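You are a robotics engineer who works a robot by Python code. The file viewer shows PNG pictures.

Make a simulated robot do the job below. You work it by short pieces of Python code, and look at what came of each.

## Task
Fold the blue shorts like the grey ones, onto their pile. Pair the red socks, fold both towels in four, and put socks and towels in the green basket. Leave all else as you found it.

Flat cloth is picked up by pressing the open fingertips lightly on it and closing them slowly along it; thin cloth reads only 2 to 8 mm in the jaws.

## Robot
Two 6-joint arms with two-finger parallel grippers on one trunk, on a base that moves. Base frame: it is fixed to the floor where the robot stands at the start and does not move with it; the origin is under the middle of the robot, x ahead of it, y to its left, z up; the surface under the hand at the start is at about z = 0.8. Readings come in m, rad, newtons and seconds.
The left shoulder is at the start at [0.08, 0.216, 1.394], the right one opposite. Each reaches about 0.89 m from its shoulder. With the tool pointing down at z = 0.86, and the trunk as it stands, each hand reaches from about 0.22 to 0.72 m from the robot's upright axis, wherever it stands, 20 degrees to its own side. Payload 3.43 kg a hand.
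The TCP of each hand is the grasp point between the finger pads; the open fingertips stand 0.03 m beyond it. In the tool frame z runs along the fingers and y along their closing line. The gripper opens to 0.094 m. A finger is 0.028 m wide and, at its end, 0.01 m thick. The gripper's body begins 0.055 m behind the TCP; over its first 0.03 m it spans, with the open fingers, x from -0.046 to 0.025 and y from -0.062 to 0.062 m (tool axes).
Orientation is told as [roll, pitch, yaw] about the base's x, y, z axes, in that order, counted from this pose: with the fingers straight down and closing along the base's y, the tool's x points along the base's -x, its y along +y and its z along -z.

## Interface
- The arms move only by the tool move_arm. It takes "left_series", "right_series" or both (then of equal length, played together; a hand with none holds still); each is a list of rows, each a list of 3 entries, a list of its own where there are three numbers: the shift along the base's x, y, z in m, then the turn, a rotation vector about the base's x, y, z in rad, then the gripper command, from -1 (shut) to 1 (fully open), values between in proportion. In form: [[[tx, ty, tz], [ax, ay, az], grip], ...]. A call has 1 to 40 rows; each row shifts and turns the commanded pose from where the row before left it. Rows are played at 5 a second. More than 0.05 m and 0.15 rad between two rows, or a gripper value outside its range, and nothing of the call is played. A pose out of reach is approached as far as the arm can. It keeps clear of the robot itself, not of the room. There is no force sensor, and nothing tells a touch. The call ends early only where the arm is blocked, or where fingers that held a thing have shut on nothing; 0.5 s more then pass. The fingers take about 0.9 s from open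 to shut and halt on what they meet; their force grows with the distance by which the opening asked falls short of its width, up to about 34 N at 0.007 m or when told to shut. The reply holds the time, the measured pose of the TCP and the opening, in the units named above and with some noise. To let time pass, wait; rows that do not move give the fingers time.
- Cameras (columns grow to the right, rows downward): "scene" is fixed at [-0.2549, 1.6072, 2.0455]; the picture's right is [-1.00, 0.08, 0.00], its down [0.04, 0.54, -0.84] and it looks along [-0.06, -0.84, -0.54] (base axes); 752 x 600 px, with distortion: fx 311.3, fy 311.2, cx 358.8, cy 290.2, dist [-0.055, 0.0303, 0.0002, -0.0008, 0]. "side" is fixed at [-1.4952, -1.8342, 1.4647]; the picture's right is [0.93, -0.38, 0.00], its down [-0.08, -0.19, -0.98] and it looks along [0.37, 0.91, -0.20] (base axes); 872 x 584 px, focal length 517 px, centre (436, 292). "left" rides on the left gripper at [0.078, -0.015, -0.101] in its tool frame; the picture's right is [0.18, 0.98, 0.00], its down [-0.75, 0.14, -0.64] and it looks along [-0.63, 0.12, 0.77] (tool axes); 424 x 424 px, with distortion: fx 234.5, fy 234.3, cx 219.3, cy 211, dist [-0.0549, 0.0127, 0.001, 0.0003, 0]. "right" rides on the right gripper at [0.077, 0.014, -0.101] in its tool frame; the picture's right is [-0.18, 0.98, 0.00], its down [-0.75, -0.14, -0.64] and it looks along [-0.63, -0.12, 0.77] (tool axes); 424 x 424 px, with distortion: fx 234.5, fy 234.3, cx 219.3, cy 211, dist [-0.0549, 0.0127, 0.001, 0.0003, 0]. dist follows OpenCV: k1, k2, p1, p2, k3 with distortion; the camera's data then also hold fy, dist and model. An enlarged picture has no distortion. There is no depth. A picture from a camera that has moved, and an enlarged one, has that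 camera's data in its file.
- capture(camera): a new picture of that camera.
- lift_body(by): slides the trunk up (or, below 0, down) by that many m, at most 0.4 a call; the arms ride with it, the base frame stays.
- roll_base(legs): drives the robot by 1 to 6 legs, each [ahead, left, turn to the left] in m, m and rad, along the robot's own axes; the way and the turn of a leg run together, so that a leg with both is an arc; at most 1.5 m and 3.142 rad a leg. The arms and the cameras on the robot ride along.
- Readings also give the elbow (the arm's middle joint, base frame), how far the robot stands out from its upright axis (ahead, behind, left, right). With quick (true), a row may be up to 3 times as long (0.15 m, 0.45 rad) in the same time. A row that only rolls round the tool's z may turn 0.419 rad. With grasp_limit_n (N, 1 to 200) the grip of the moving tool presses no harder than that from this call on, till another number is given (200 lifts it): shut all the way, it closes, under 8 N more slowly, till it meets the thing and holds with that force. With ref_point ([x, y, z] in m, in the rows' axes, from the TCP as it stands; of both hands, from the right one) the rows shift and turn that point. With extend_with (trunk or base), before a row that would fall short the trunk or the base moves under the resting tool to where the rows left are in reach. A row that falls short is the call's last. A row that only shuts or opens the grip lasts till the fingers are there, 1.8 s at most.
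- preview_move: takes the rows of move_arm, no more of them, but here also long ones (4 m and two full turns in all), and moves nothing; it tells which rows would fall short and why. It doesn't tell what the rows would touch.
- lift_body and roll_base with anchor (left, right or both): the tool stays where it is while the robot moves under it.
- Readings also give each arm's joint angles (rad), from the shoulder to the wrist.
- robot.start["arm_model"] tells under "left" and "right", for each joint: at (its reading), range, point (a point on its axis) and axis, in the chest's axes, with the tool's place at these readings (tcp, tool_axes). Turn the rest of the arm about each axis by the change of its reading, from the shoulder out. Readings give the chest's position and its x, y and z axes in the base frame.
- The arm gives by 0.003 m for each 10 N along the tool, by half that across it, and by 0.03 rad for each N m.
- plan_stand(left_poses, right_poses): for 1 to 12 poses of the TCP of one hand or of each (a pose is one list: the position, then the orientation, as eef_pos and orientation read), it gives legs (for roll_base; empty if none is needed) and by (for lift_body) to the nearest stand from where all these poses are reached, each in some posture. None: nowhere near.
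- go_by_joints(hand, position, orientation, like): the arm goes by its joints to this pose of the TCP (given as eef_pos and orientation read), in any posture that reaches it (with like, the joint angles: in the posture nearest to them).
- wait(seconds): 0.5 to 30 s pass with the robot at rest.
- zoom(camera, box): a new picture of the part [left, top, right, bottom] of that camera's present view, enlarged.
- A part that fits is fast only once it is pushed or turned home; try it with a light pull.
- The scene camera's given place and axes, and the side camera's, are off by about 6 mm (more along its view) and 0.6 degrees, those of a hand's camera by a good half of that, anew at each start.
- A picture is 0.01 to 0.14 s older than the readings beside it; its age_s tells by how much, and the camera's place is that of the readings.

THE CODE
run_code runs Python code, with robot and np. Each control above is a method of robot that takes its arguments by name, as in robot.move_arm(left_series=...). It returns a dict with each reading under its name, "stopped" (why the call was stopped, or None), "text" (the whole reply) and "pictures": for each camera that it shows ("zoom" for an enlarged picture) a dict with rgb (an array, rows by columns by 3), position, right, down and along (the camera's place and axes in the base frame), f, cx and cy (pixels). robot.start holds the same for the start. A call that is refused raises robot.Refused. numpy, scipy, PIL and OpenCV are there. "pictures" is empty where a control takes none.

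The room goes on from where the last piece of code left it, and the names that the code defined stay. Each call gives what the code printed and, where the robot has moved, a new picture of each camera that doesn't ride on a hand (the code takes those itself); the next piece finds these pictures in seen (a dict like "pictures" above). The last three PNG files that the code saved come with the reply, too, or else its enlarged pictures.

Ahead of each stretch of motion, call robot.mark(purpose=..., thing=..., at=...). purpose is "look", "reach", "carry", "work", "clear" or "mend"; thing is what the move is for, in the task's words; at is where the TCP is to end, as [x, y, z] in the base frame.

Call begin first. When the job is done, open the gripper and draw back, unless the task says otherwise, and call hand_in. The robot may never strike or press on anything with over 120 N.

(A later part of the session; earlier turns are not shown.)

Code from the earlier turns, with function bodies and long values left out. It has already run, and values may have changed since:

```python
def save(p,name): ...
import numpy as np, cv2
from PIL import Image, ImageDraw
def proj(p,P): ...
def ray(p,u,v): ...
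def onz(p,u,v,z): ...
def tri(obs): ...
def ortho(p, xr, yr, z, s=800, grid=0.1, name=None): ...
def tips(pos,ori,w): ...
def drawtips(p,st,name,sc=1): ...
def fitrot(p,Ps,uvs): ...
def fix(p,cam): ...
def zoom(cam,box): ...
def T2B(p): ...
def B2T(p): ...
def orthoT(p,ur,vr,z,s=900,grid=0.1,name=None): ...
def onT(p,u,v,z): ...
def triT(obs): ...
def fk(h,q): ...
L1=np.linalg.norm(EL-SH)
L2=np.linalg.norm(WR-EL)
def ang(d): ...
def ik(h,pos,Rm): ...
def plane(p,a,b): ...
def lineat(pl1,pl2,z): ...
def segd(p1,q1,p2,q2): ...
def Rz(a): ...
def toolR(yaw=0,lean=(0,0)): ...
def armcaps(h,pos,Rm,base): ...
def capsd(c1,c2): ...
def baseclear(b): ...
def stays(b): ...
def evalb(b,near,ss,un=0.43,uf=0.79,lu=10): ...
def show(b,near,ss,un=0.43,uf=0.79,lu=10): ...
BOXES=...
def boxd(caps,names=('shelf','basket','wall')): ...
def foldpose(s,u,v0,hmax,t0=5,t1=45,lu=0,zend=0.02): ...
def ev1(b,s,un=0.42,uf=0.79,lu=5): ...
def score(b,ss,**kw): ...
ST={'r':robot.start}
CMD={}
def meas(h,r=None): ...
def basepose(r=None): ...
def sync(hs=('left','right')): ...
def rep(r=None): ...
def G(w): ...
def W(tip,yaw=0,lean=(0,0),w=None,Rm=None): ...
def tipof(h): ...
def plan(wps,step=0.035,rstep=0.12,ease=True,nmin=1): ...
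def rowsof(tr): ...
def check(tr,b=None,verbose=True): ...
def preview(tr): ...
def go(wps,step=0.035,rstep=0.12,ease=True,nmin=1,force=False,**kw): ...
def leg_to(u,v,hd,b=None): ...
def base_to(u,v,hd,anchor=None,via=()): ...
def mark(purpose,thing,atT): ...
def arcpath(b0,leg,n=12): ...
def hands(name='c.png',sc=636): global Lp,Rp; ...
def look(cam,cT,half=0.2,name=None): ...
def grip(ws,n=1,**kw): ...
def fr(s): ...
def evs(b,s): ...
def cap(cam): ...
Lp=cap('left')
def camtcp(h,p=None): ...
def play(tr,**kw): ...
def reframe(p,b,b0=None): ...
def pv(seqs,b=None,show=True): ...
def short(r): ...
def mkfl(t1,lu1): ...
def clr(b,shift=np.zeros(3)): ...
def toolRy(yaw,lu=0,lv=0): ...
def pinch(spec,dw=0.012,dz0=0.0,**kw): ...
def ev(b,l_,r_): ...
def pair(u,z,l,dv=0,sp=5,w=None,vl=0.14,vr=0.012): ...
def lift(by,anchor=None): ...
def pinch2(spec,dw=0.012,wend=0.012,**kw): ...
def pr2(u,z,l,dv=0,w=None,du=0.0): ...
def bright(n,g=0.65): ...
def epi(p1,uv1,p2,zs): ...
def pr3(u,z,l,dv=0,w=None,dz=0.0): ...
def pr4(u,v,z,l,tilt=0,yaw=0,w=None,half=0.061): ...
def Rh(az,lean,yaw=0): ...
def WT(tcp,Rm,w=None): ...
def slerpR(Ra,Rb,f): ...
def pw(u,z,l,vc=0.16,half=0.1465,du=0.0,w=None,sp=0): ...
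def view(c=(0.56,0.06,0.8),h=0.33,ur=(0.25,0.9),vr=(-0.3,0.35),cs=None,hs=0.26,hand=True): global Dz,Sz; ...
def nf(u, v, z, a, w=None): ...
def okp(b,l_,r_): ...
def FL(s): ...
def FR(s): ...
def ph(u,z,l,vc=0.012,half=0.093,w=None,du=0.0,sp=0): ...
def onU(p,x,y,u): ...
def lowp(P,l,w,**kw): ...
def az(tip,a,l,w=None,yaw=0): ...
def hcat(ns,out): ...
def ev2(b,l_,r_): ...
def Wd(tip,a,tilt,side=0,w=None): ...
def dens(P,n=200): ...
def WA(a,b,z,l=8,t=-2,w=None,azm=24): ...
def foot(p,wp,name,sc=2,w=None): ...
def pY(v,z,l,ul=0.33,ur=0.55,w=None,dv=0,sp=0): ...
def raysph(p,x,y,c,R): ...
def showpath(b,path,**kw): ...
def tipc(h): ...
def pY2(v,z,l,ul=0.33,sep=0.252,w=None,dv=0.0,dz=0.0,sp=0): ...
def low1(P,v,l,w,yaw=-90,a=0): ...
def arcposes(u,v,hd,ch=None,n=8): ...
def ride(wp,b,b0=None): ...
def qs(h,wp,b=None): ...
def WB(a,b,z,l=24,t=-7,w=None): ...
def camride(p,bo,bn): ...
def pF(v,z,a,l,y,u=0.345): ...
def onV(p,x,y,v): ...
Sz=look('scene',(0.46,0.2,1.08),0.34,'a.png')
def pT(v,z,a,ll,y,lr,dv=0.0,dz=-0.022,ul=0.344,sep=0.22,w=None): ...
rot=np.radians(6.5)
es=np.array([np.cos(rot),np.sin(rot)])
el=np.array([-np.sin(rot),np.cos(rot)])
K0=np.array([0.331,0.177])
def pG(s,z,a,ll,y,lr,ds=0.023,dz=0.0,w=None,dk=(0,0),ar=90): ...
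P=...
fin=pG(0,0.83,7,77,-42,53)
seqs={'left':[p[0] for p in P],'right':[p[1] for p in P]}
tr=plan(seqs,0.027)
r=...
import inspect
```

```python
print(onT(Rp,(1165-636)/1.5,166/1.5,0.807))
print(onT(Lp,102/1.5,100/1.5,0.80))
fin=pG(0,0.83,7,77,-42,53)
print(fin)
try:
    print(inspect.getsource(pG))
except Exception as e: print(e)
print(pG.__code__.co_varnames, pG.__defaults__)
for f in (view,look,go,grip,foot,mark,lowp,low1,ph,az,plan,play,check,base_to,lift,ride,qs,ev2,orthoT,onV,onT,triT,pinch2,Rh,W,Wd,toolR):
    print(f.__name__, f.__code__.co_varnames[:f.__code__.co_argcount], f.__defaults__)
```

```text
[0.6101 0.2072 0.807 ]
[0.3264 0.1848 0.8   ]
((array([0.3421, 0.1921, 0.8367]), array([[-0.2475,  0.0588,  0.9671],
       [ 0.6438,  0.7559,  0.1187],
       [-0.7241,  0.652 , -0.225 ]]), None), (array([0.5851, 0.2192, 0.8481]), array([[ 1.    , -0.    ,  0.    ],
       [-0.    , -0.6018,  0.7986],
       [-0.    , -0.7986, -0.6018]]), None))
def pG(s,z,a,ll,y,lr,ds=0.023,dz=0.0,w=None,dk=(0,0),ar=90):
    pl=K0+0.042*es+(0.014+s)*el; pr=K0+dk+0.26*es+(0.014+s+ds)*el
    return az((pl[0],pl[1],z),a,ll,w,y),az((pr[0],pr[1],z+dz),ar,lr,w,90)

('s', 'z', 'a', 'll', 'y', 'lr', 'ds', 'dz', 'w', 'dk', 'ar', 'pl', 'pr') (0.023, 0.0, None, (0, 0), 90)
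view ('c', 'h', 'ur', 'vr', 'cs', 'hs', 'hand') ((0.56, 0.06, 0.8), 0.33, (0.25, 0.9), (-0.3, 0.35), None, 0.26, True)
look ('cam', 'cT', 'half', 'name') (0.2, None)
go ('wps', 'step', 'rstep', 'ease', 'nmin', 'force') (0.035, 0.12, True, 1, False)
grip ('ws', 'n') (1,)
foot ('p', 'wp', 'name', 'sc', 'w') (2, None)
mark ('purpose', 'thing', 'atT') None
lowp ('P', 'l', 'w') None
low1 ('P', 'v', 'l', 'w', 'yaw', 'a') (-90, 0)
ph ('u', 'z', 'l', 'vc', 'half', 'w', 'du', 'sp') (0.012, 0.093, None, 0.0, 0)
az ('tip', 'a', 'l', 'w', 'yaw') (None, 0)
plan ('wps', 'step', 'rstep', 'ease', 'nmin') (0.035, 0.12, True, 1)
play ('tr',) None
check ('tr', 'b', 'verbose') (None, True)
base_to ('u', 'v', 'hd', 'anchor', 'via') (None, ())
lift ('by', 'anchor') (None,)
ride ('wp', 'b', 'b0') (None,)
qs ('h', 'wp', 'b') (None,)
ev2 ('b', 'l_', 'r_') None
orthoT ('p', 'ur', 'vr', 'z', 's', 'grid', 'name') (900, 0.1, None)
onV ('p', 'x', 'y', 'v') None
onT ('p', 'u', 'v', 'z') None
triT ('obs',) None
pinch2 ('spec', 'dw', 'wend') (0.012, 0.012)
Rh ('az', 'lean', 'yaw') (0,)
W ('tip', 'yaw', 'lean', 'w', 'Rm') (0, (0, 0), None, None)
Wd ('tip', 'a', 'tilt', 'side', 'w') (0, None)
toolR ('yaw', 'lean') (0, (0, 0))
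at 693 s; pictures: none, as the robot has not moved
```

```python
mark('work','teal towel',(0.585,0.219,0.848))
tr=plan({'left':[fin[0]],'right':[fin[1]]},step=0.015)
print(check(tr))
play(tr)
hands()
Sz=look('scene',(0.47,0.28,0.8),0.26,'s.png')
Dz=look('side',(0.47,0.28,0.8),0.26,'d.png')
print(tipc('left'), tipc('right'))
```

```text
rows 5 {'ml': (0.149, 5), 'mr': (0.271, 5), 'arms': (0.164, 0), 'stay': (0.084, 5), 'box': (0.19, 0), 'low': (0.024, 5)}
{'ml': (0.149, 5), 'mr': (0.271, 5), 'arms': (0.164, 0), 'stay': (0.084, 5), 'box': (0.19, 0), 'low': (0.024, 5)}
t 694.6 stopped: None  base u 0.130 v -0.311 hd 62.4 chest 1.435
  left tcp [0.342  0.1915 0.8367] err [-0.0002 -0.0006 -0.    ] rot err 0.008 z [ 0.97  0.12 -0.22] w 0.0068
  right tcp [0.585  0.2184 0.8479] err [-0.0001 -0.0008 -0.0002] rot err 0.004 z [ 0.   0.8 -0.6] w 0.0068
[0.3711 0.1957 0.83  ] [0.5851 0.2432 0.83  ]
at 698 s; pictures: scene, side, c.png, s.png, d.png
```

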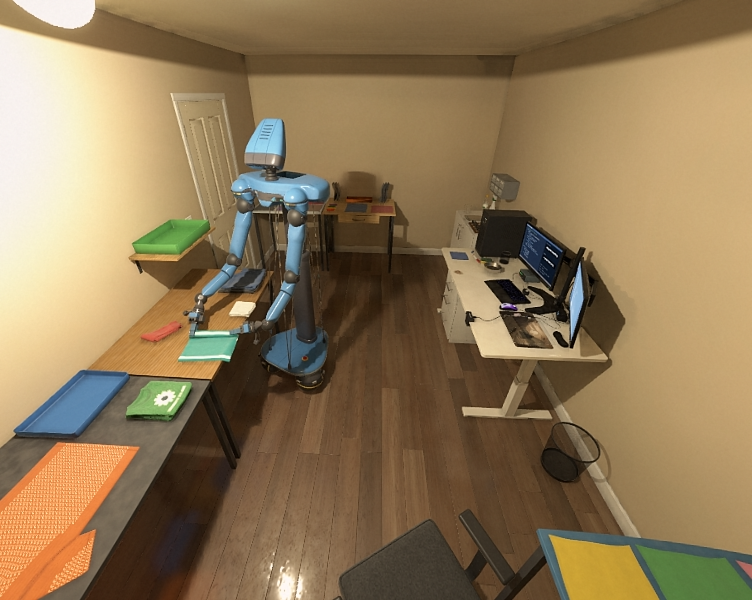

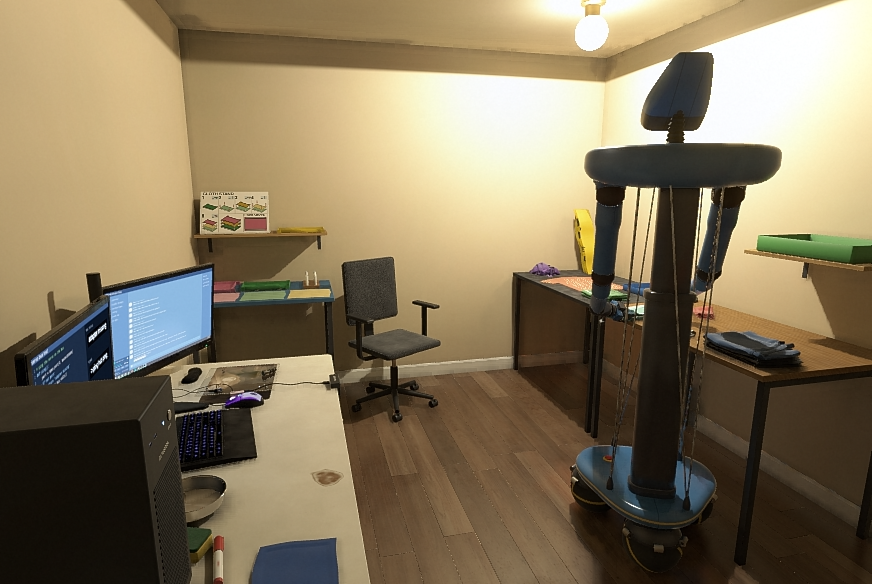

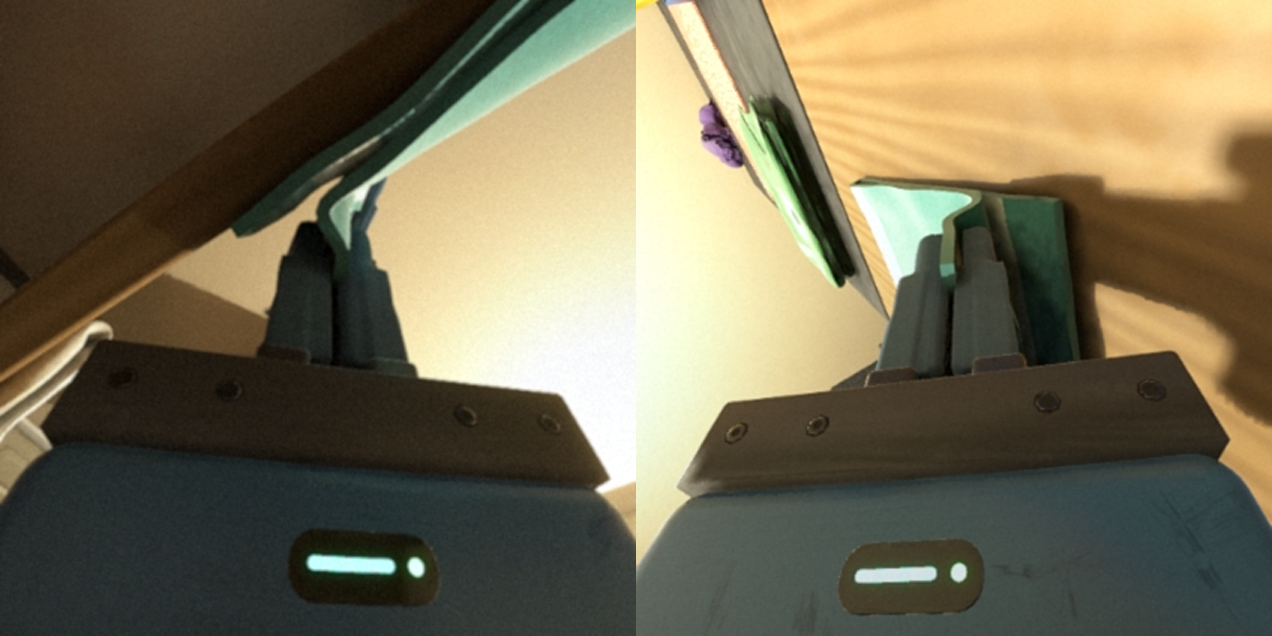

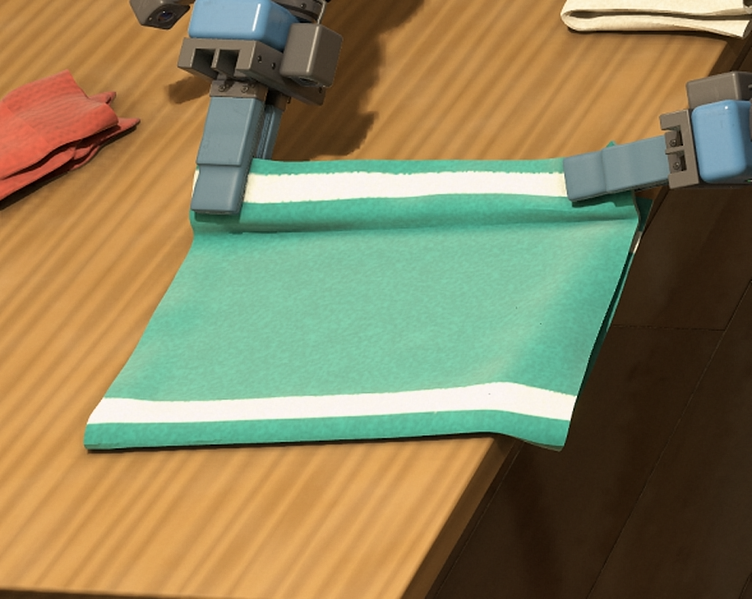

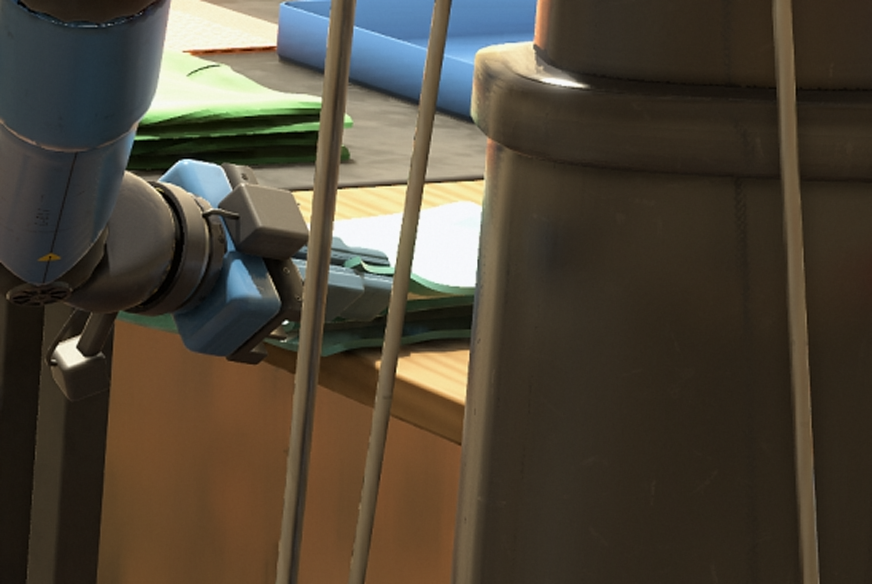

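```python
for x,y,z in [(85,447,0.806),(563,449,0.79),(497,432,0.805),(192,235,0.814),(641,228,0.81),(612,143,0.845),(260,158,0.85),(560,158,0.84)]:
    print((x,y),onT(Sz,x,y,z))
print(onT(Rp,(1060-636)/1.5,200/1.5,0.807), onT(Rp,(852-636)/1.5,183/1.5,0.807))
print(K0,es,el)
```

```text
(85, 447) [0.5797 0.4215 0.806 ]
(563, 449) [0.3064 0.3916 0.79  ]
(497, 432) [0.342  0.3944 0.805 ]
(192, 235) [0.6056 0.2453 0.814 ]
(641, 228) [0.3225 0.2172 0.81  ]
(612, 143) [0.3508 0.1753 0.845 ]
(260, 158) [0.5686 0.2094 0.85  ]
(560, 158) [0.3821 0.1864 0.84  ]
[0.6116 0.2054 0.807 ] [0.5805 0.4275 0.807 ]
[0.331 0.177] [0.9936 0.1132] [-0.1132  0.9936]
at 698 s; pictures: none, as the robot has not moved
```

```python
mark('clear','teal towel',(0.585,0.16,0.90))
pl,Rl,_=fin[0]; pr,Rr,_=fin[1]
wl=[(pl-0.03*Rl[:,2],Rl,0.022),(pl-0.075*Rl[:,2]+np.array([0,0,0.005]),Rl,0.024)]
wr=[(pr+np.array([0,-0.03,0.012]),Rr,0.022),(pr+np.array([0,-0.075,0.05]),Rr,0.024)]
tr=plan({'left':wl,'right':wr},step=0.02)
print(check(tr))
r=pv({h:tr[h][1:] for h in tr}); print(short(r))
```

```text
rows 6 {'ml': (0.149, 0), 'mr': (0.271, 0), 'arms': (0.165, 0), 'stay': (0.083, 6), 'box': (0.162, 6), 'low': (0.024, 0)}
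{'ml': (0.149, 0), 'mr': (0.271, 0), 'arms': (0.165, 0), 'stay': (0.083, 6), 'box': (0.162, 6), 'low': (0.024, 0)}
every row is in reach
[]
at 699 s; pictures: scene, side
```

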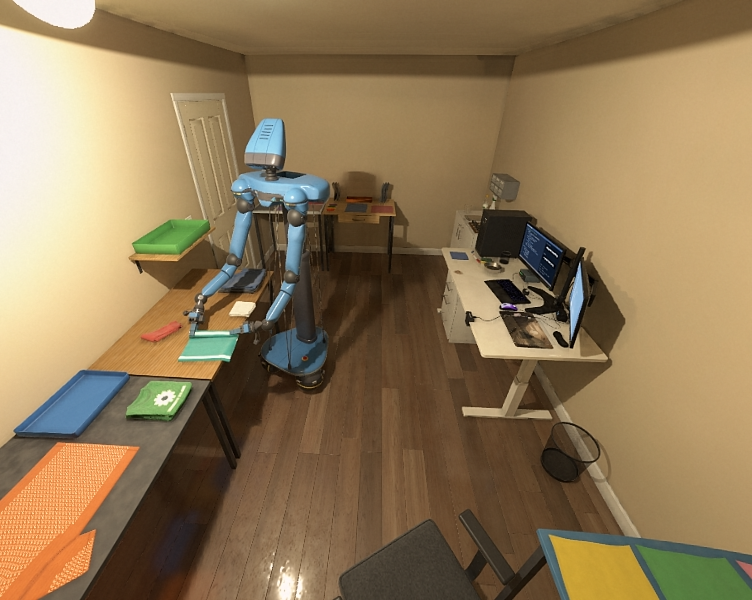

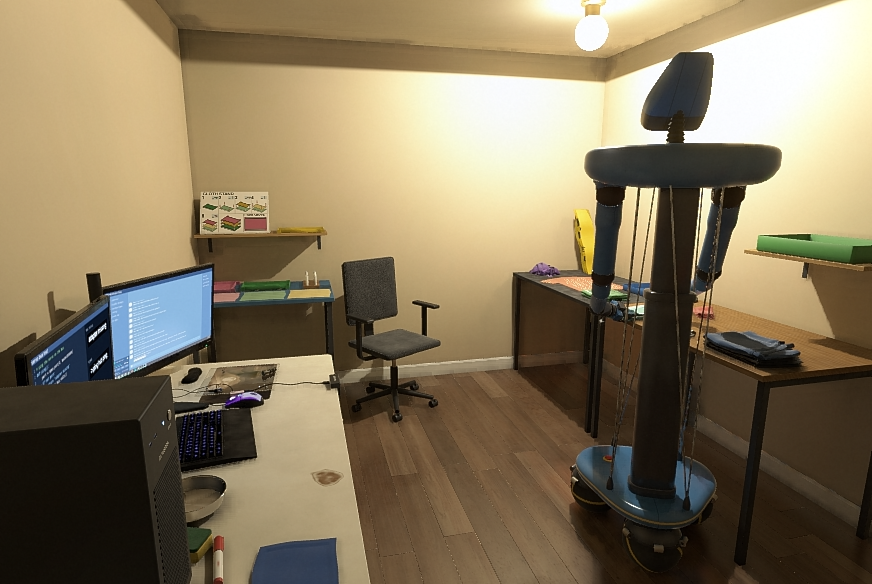

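```python
grip({'left':0.022,'right':0.022})
tr=plan({'left':wl,'right':wr},step=0.02)
play(tr)
hands()
Sz=look('scene',(0.47,0.28,0.8),0.26,'s.png')
orthoT(Sz,(0.25,0.7),(0.1,0.5),0.812,1500,0.05,'o.png')
```

```text
t 702.5 stopped: None  base u 0.130 v -0.311 hd 62.4 chest 1.435
  left tcp [0.3421 0.1917 0.8361] err [ 0.     -0.0004 -0.0006] rot err 0.008 z [ 0.97  0.12 -0.22] w 0.0220
  right tcp [0.5851 0.2186 0.8486] err [-0.     -0.0007  0.0005] rot err 0.003 z [ 0.   0.8 -0.6] w 0.0220
t 704.3 stopped: None  base u 0.130 v -0.311 hd 62.4 chest 1.435
  left tcp [0.2698 0.1827 0.8574] err [ 0.0002 -0.0005 -0.0012] rot err 0.008 z [ 0.97  0.12 -0.22] w 0.0220
  right tcp [0.5852 0.1436 0.8983] err [ 0.0001 -0.0006  0.0002] rot err 0.002 z [ 0.   0.8 -0.6] w 0.0248
at 704 s; pictures: scene, side, c.png, s.png, o.png
```

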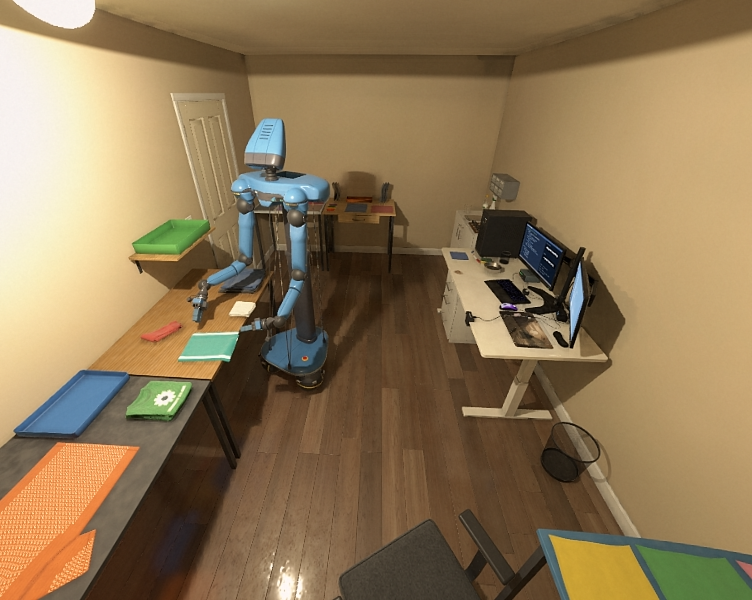

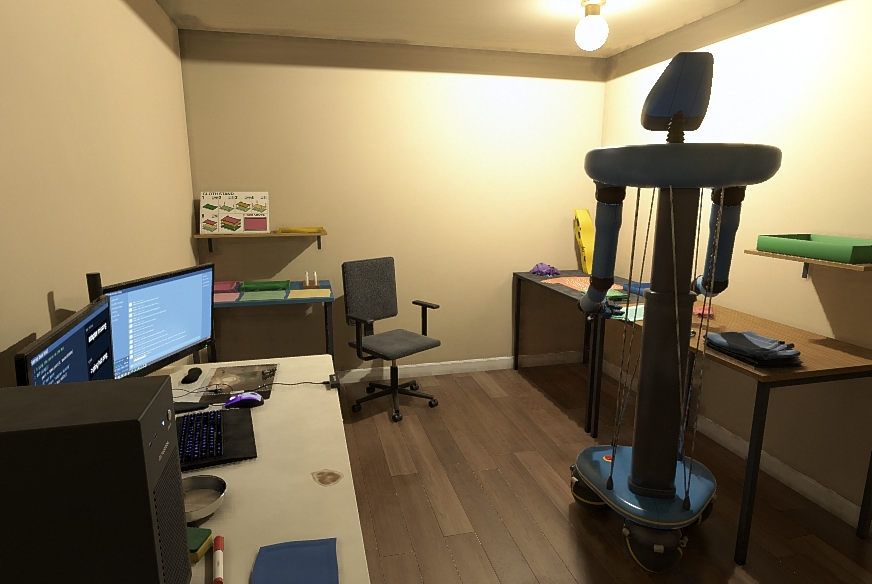

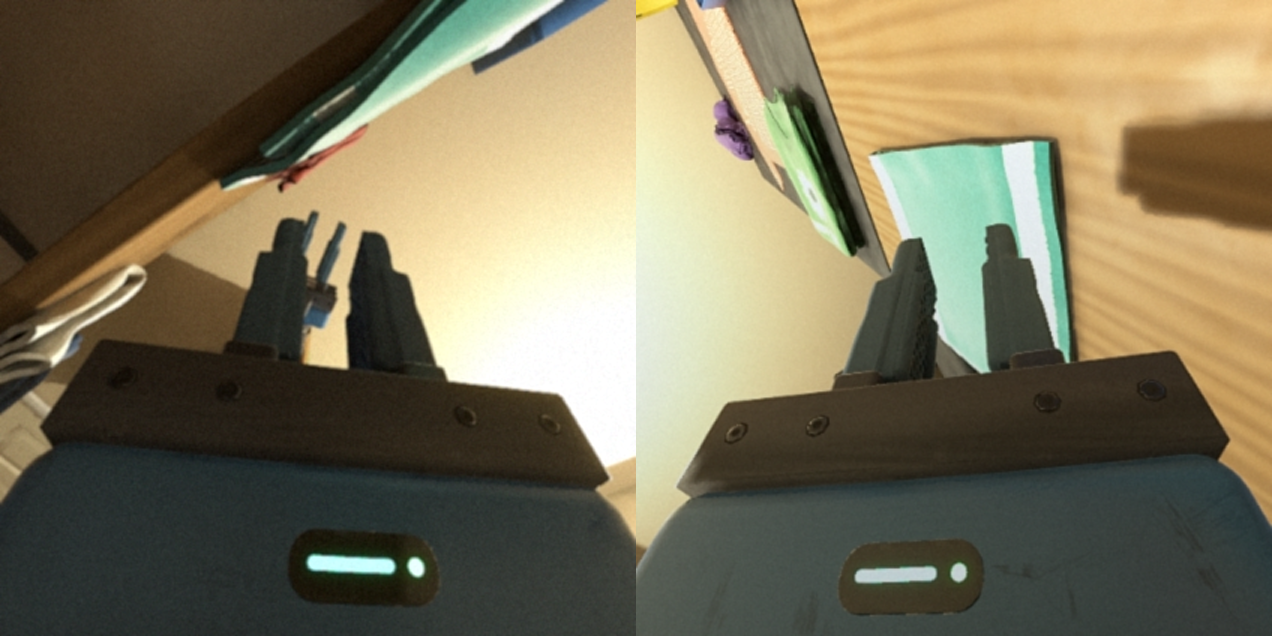

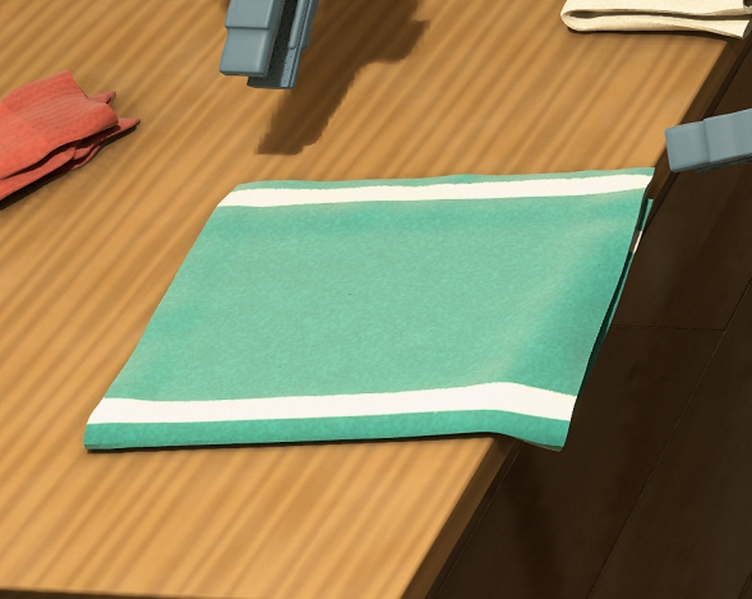

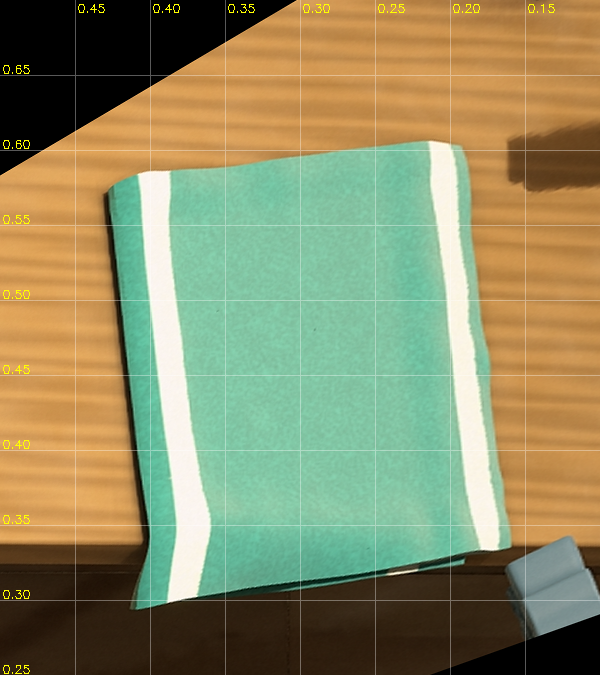

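```python
import linecache
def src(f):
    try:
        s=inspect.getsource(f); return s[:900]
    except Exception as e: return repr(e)
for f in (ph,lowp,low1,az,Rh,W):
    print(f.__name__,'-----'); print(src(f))
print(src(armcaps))
```

```text
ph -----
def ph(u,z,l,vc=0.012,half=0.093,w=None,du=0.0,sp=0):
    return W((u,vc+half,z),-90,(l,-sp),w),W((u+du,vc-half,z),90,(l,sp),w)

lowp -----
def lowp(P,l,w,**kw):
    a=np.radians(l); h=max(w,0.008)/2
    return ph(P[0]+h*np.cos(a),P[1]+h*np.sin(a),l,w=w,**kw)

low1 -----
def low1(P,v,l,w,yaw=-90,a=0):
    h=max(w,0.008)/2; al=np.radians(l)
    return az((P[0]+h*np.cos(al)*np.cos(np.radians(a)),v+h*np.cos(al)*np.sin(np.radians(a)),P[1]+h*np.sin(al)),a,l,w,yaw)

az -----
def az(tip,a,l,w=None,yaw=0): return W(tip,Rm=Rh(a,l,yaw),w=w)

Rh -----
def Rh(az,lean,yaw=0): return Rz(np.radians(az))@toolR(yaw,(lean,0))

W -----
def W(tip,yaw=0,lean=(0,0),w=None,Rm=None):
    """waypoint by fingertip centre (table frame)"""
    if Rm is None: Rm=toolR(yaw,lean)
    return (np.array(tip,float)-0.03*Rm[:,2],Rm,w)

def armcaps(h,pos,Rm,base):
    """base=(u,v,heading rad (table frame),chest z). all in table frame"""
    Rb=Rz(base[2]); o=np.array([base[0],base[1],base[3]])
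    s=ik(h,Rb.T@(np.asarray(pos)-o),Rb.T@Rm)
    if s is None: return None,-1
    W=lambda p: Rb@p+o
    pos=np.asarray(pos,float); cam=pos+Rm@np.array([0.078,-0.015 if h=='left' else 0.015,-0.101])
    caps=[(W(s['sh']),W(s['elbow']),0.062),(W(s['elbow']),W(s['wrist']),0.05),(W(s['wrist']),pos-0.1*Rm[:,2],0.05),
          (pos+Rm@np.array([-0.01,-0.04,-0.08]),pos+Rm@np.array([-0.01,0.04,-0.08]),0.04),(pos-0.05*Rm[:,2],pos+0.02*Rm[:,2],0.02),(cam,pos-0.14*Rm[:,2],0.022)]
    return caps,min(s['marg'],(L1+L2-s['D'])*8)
at 704 s; pictures: none, as the robot has not moved
```

```python
print(L1,L2)
BOXES.pop('wt',None)
kw=dict(vc=0.284,half=0.077)
keys=[lowp((0.285,0.752),72,0.078,**kw),lowp((0.333,0.754),72,0.078,**kw),lowp((0.339,0.807),72,0.024,**kw),ph(0.34,0.92,62,**kw),
      ph(0.315,1.05,52,**kw),ph(0.315,1.008,46,**kw),ph(0.39,0.965,38,**kw),ph(0.455,0.925,33,**kw),ph(0.515,0.89,22,**kw),ph(0.47,0.906,36,**kw),ph(0.41,0.895,56,**kw),ph(0.35,0.834,73,**kw),ph(0.28,0.85,73,**kw)]
for ub in (-0.24,-0.2,-0.16):
  for ch in (1.37,1.435):
    b=(ub,0.284,0.0,ch)
    res=[ev2(b,*k) for k in keys]
    print(ub,ch,[ (min(r['m']) if isinstance(r,dict) else r) for r in res], min([min(r['stay']) for r in res if isinstance(r,dict)]), min([r['arms'] for r in res if isinstance(r,dict)]))
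for tgt in [(-0.2,0.284,0)]:
    for b in arcposes(*tgt):
        l_=ride(CMD['left'],b); r_=ride(CMD['right'],b)
        print(np.round(b,2),(l_[0]+0.03*l_[1][:,2]).round(3),(r_[0]+0.03*r_[1][:,2]).round(3),ev2(b,l_,r_)['low'],ev2(b,l_,r_)['box'],round(baseclear(b),3))
```

```text
0.3643279017588414 0.3197959662034529
-0.24 1.37 [0.86, 0.71, 0.9, 0.71, 0.33, 0.42, 0.57, 0.68, 0.21, 0.82, 0.96, 0.95, 0.91] 0.037 0.054
-0.24 1.435 [0.4, 0.26, 0.46, 0.92, 0.45, 0.55, 0.76, 0.71, (-1, -1), 0.57, 0.9, 0.51, 0.86] 0.039 0.054
-0.2 1.37 [0.92, 0.85, 0.99, 0.62, 0.22, 0.31, 0.53, 0.62, 0.49, 0.75, 0.84, 0.99, 0.83] 0.038 0.054
-0.2 1.435 [0.51, 0.39, 0.59, 0.83, 0.36, 0.45, 0.72, 0.81, 0.25, 0.82, 1.05, 0.65, 0.9] 0.039 0.054
-0.16 1.37 [0.84, 0.94, 0.9, 0.54, 0.13, 0.21, 0.49, 0.57, 0.58, 0.7, 0.73, 0.9, 0.75] 0.035 0.054
-0.16 1.435 [0.6, 0.5, 0.71, 0.75, 0.27, 0.36, 0.65, 0.76, 0.52, 0.89, 0.94, 0.78, 0.82] 0.034 0.054
[ 0.13 -0.31  1.09  1.44] [0.299 0.187 0.852] [0.585 0.168 0.88 ] (0.123, 0.074) (0.58, 0.162) 0.048
[ 0.06 -0.26  0.95  1.44] [0.29  0.209 0.852] [0.572 0.151 0.88 ] (0.137, 0.074) (0.597, 0.19) 0.122
[-0.01 -0.2   0.82  1.44] [0.285 0.232 0.852] [0.556 0.137 0.88 ] (0.145, 0.074) (0.612, 0.223) 0.191
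[-0.07 -0.13  0.68  1.44] [0.283 0.255 0.852] [0.538 0.124 0.88 ] (0.145, 0.074) (0.626, 0.257) 0.254
[-0.12 -0.06  0.54  1.44] [0.284 0.279 0.852] [0.519 0.114 0.88 ] (0.14, 0.074) (0.638, 0.281) 0.311
[-0.16  0.02  0.41  1.44] [0.288 0.302 0.852] [0.499 0.107 0.88 ] (0.129, 0.074) (0.648, 0.309) 0.36
[-0.18  0.11  0.27  1.44] [0.295 0.324 0.852] [0.478 0.103 0.88 ] (0.112, 0.074) (0.656, 0.34) 0.376
[-0.2   0.19  0.14  1.44] [0.306 0.346 0.852] [0.457 0.101 0.88 ] (0.084, 0.074) (0.661, 0.371) 0.344
[-0.2   0.28  0.    1.44] [0.319 0.365 0.852] [0.435 0.102 0.88 ] (0.053, 0.075) (0.665, 0.395) 0.313
at 704 s; pictures: none, as the robot has not moved
```

```python
mark('reach','teal towel',(0.26,0.36,0.80))
base_to(-0.19,0.284,0)
pre=lowp((0.272,0.752),72,0.078,**kw)
l1=az((0.275,0.365,0.845),-22,75,0.045,-70); r1=az((0.315,0.175,0.872),10,65,0.045,90)
tr=plan({'left':[l1,pre[0]],'right':[r1,pre[1]]},step=0.035)
check(tr); r=pv({h:tr[h][1:] for h in tr}); print(short(r))
for i in range(len(tr['left'])):
    print([ (tr[h][i][0]+0.03*tr[h][i][1][:,2]).round(3) for h in tr])
```

```text
t 708.4 stopped: None  base u -0.189 v 0.290 hd -0.2 chest 1.435
  left tcp [0.3105 0.3942 0.8578] err [0. 0. 0.] rot err 0.000 z [ 0.55 -0.81 -0.22] w 0.0220
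  right tcp [0.4219 0.0969 0.8985] err [0. 0. 0.] rot err 0.000 z [ 0.71  0.37 -0.6 ] w 0.0248
rows 11 {'ml': (-0.131, 5), 'mr': (0.506, 0), 'arms': (0.054, 11), 'stay': (0.034, 4), 'box': (0.391, 0), 'low': (0.045, 0)}
left hand would fall short: row 5, 6, 7, 8, 9, 10 (row 5: joint 6 at its end (1 is at the shoulder); short by 0.003 m and 0.035 rad; another posture of the arm reaches the last pose; with extend_with the robot looks for a place from which the rows are in reach)
[('left', 'row 5, 6, 7, 8, 9, 10 (row 5: joint 6 at its end (1 is at the shoulder')]
[array([0.327, 0.37 , 0.851]), array([0.443, 0.108, 0.88 ])]
[array([0.319, 0.37 , 0.851]), array([0.427, 0.115, 0.88 ])]
[array([0.305, 0.369, 0.851]), array([0.4  , 0.127, 0.88 ])]
[array([0.294, 0.368, 0.85 ]), array([0.376, 0.139, 0.879])]
[array([0.285, 0.367, 0.849]), array([0.354, 0.15 , 0.878])]
[array([0.279, 0.366, 0.848]), array([0.336, 0.161, 0.876])]
[array([0.275, 0.365, 0.846]), array([0.321, 0.171, 0.873])]
[array([0.275, 0.365, 0.843]), array([0.309, 0.18 , 0.869])]
[array([0.276, 0.364, 0.832]), array([0.299, 0.188, 0.853])]
[array([0.277, 0.363, 0.817]), array([0.291, 0.196, 0.83 ])]
[array([0.281, 0.361, 0.798]), array([0.286, 0.204, 0.802])]
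[array([0.284, 0.361, 0.789]), array([0.284, 0.207, 0.789])]
at 708 s; pictures: scene, side
```

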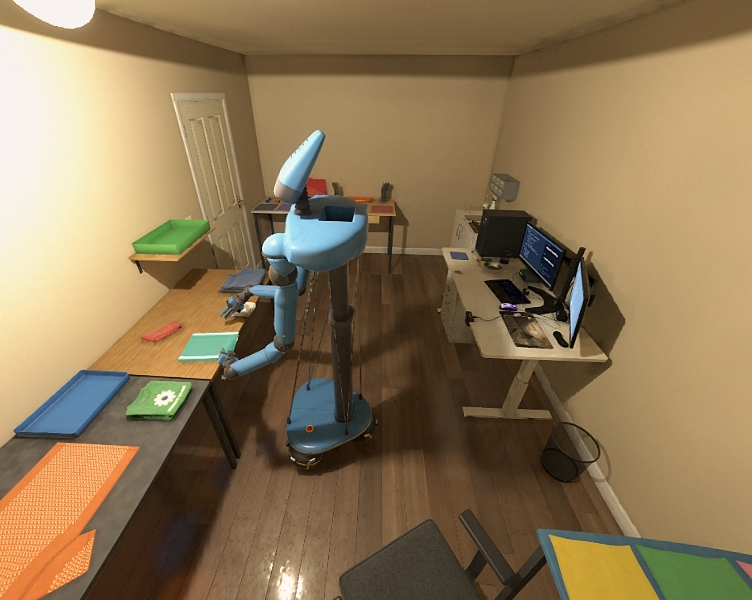

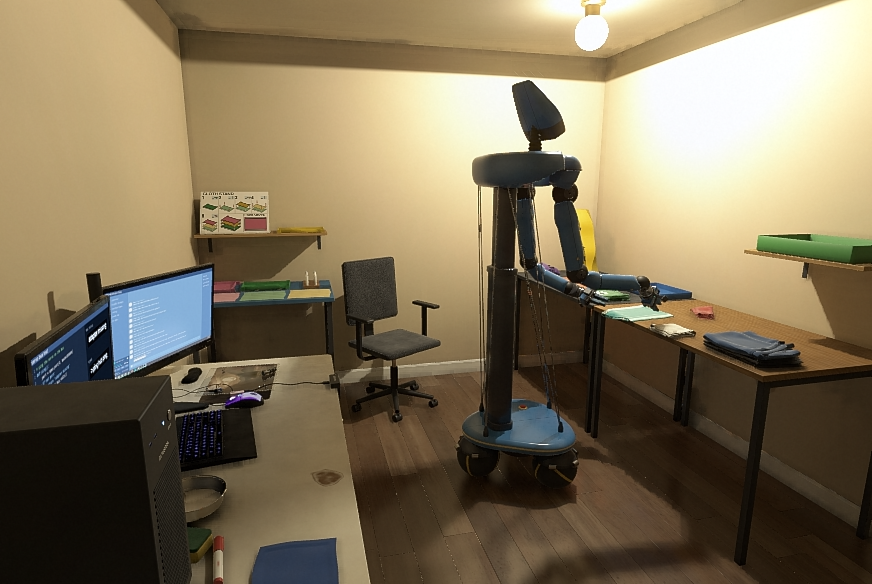

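```python
print(np.round(ST['r']['left_joints'] if 'left_joints' in ST['r'] else [0],2), [k for k in ST['r'] if 'joint' in k])
for p in tr['left']: print(qs('left',p))
print([ (j['range']) for j in robot.start['arm_model']['left']['joints']] if 'joints' in robot.start['arm_model']['left'] else robot.start['arm_model']['left'].keys())
```

```text
[0] ['left_joint angles', 'right_joint angles']
(array([ 0.18,  0.01,  1.12, -1.54,  1.09,  2.68]), 0.32, 0.616)
(array([ 0.16, -0.05,  1.2 , -1.54,  1.03,  2.7 ]), 0.3, 0.604)
(array([ 0.12, -0.14,  1.31, -1.56,  0.89,  2.74]), 0.26, 0.586)
(array([ 0.06, -0.22,  1.38, -1.6 ,  0.74,  2.81]), 0.19, 0.571)
(array([-0.02, -0.28,  1.43, -1.7 ,  0.58,  2.92]), 0.08, 0.562)
(array([-0.13, -0.32,  1.46, -1.89,  0.4 ,  3.13]), -0.13, 0.557)
(array([-0.25, -0.34,  1.46, -2.37,  0.25, -2.66]), 0.34, 0.558)
(array([-0.37, -0.34,  1.45,  2.94,  0.19, -1.68]), -0.07, 0.559)
(array([-0.49, -0.32,  1.41,  2.17,  0.29, -0.91]), 0.69, 0.566)
(array([-0.59, -0.27,  1.33,  1.92,  0.46, -0.66]), 0.88, 0.582)
(array([-0.68, -0.2 ,  1.2 ,  1.83,  0.62, -0.58]), 0.96, 0.604)
(array([-0.71, -0.15,  1.13,  1.81,  0.69, -0.57]), 1.0, 0.615)
dict_keys(['at', 'range', 'point', 'axis', 'slides', 'tcp', 'tool_axes'])
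at 708 s; pictures: none, as the robot has not moved
```

```python
print(np.round(ST['r']['left_joint angles'],2),np.round(ST['r']['right_joint angles'],2))
print(np.round(robot.start['arm_model']['left']['range'],2))
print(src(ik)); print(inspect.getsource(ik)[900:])
for k in keys: print(qs('left',k[0]),qs('right',k[1]))
```

```text
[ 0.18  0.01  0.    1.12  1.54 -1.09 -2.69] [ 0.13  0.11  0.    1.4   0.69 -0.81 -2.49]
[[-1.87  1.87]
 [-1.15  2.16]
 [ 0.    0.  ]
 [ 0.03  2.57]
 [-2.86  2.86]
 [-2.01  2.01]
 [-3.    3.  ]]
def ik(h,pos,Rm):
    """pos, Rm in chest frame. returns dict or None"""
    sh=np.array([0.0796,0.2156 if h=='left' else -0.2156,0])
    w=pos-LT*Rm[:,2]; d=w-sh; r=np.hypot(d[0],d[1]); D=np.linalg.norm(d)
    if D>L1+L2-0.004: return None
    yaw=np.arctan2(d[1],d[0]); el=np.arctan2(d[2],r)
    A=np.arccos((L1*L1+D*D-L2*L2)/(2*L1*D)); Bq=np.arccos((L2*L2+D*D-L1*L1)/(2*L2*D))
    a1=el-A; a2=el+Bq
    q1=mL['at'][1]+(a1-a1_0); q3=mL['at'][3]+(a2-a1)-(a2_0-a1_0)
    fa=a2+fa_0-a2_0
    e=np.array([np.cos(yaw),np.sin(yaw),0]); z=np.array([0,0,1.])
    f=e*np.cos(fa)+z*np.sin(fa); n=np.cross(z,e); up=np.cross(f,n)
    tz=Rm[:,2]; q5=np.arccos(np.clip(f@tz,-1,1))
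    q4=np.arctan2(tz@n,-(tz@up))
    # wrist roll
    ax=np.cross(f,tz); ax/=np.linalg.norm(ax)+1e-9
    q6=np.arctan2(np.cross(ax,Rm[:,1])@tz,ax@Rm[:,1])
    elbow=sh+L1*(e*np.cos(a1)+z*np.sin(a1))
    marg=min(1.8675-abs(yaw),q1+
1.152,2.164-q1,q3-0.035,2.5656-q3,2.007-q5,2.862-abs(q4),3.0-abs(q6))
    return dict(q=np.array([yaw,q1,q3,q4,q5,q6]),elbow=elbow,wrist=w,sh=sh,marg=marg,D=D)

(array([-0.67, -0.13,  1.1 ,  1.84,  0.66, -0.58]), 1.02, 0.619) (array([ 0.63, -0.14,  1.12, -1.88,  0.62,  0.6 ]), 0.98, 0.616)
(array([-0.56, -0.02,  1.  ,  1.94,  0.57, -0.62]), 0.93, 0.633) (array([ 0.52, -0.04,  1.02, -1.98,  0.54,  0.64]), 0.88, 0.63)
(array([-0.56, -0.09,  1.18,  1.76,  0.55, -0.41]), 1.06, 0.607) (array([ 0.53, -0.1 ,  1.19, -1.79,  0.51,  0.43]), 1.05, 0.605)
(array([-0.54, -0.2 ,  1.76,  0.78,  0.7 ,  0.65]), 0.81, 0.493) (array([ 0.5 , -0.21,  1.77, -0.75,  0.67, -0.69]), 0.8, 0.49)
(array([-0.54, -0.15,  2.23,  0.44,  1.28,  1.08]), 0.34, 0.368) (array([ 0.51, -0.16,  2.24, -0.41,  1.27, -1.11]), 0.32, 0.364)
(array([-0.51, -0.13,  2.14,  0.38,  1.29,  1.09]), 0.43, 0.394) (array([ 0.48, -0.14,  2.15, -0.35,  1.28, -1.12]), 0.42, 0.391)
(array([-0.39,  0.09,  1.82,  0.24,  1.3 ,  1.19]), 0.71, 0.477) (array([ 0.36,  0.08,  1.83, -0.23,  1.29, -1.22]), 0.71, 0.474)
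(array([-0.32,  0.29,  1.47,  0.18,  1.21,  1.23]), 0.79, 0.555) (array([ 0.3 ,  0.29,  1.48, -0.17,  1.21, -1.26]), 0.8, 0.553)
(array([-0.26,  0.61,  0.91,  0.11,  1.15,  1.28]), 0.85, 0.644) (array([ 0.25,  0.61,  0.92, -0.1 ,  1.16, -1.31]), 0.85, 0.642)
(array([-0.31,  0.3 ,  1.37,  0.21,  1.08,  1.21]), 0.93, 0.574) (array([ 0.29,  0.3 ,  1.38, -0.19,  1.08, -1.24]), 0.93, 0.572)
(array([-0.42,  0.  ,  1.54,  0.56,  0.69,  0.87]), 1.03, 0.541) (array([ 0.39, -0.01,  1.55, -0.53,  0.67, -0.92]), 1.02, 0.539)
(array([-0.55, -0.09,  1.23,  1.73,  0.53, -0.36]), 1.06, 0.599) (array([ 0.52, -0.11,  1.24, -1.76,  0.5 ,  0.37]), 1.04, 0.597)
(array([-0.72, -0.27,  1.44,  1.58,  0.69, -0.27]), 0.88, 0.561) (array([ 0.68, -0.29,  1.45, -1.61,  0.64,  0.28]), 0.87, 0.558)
at 708 s; pictures: none, as the robot has not moved
```

```python
print(qs('right',CMD['right']))
kw=dict(vc=0.284,half=0.077)
pre=lowp((0.272,0.752),72,0.078,**kw)
wl=[az((0.30,0.368,0.85),-42,60,0.03,-56),az((0.283,0.365,0.84),-24,50,0.045,-70),az((0.28,0.362,0.815),-8,58,0.062,-84),pre[0]]
wr=[az((0.385,0.135,0.88),20,57,0.03,90),az((0.32,0.172,0.872),12,62,0.045,90),az((0.29,0.198,0.83),5,68,0.062,90),pre[1]]
tr=plan({'left':wl,'right':wr},step=0.035,rstep=0.13)
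check(tr); r=pv({h:tr[h][1:] for h in tr}); print(short(r))
for i in range(len(tr['left'])):
    print([ (tr[h][i][0]+0.03*tr[h][i][1][:,2]).round(3) for h in tr],qs('left',tr['left'][i]))
```

```text
(array([-0.13,  0.11,  1.4 ,  0.69,  0.81, -2.49]), 0.51, 0.568)
rows 11 {'ml': (0.315, 0), 'mr': (0.506, 0), 'arms': (0.054, 11), 'stay': (0.035, 4), 'box': (0.391, 0), 'low': (0.045, 0)}
every row is in reach
[]
[array([0.327, 0.37 , 0.851]), array([0.443, 0.108, 0.88 ])] (array([ 0.18,  0.01,  1.12, -1.54,  1.09,  2.68]), 0.32, 0.616)
[array([0.322, 0.37 , 0.851]), array([0.435, 0.111, 0.88 ])] (array([ 0.16, -0.04,  1.22, -1.47,  1.03,  2.63]), 0.37, 0.6)
[array([0.313, 0.369, 0.851]), array([0.418, 0.119, 0.88 ])] (array([ 0.11, -0.13,  1.38, -1.33,  0.92,  2.52]), 0.48, 0.572)
[array([0.305, 0.369, 0.85 ]), array([0.399, 0.128, 0.88 ])] (array([ 0.05, -0.19,  1.51, -1.16,  0.8 ,  2.39]), 0.61, 0.548)
[array([0.297, 0.368, 0.85 ]), array([0.376, 0.139, 0.88 ])] (array([-0.04, -0.24,  1.61, -0.94,  0.69,  2.2 ]), 0.8, 0.526)
[array([0.289, 0.366, 0.846]), array([0.348, 0.155, 0.877])] (array([-0.15, -0.28,  1.68, -0.64,  0.59,  1.91]), 0.87, 0.511)
[array([0.283, 0.365, 0.841]), array([0.322, 0.17 , 0.873])] (array([-0.27, -0.3 ,  1.71, -0.24,  0.55,  1.51]), 0.85, 0.503)
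[array([0.281, 0.364, 0.831]), array([0.304, 0.184, 0.859])] (array([-0.39, -0.31,  1.66,  0.19,  0.44,  1.1 ]), 0.84, 0.515)
[array([0.28 , 0.362, 0.818]), array([0.292, 0.196, 0.836])] (array([-0.51, -0.29,  1.56,  0.78,  0.41,  0.51]), 0.86, 0.537)
[array([0.28 , 0.362, 0.806]), array([0.287, 0.202, 0.816])] (array([-0.6 , -0.26,  1.42,  1.31,  0.47, -0.04]), 0.9, 0.565)
[array([0.283, 0.361, 0.795]), array([0.284, 0.206, 0.797])] (array([-0.68, -0.19,  1.23,  1.69,  0.61, -0.43]), 0.96, 0.599)
[array([0.284, 0.361, 0.789]), array([0.284, 0.207, 0.789])] (array([-0.71, -0.15,  1.13,  1.81,  0.69, -0.57]), 1.0, 0.615)
at 708 s; pictures: scene, side
```

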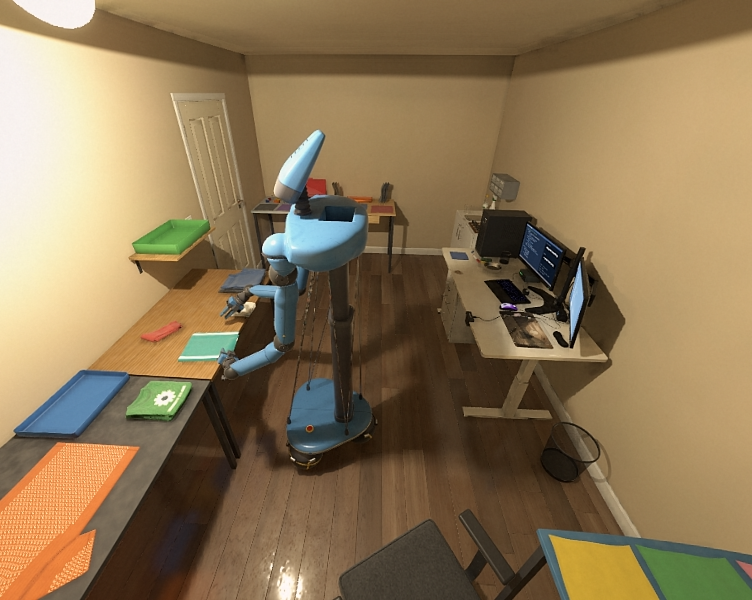

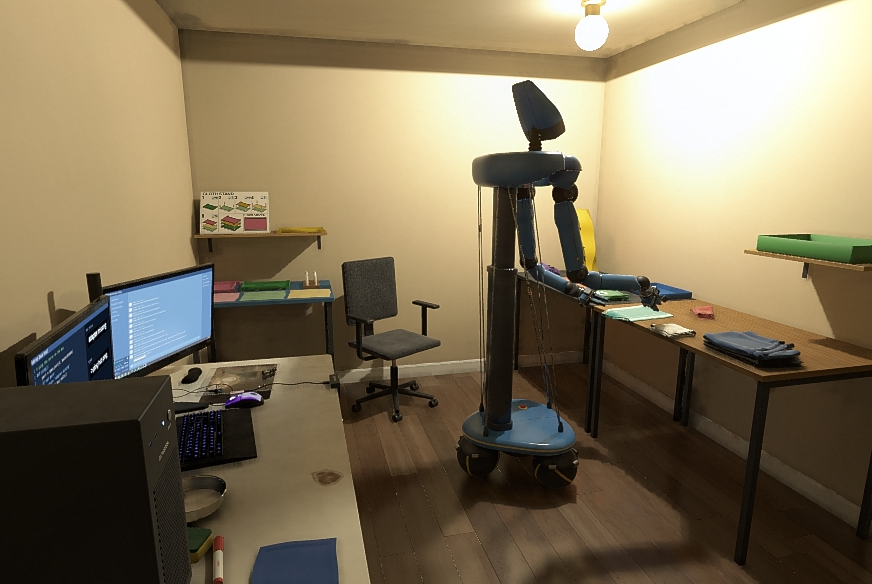

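```python
play(tr)
hands()
Sz=look('scene',(0.36,0.28,0.8),0.2,'s.png')
Dz=look('side',(0.33,0.28,0.8),0.16,'d.png'); bright('d.png',0.7)
```

```text
t 711.6 stopped: None  base u -0.189 v 0.290 hd -0.2 chest 1.435
  left tcp [0.2556 0.3595 0.7992] err [ 0.0001 -0.0015  0.0008] rot err 0.004 z [ 0.95 -0.   -0.31] w 0.0780
  right tcp [0.2553 0.2057 0.7988] err [-0.0002 -0.0013  0.0004] rot err 0.002 z [ 0.95  0.   -0.31] w 0.0776
at 712 s; pictures: scene, side, c.png, s.png, d.png
```

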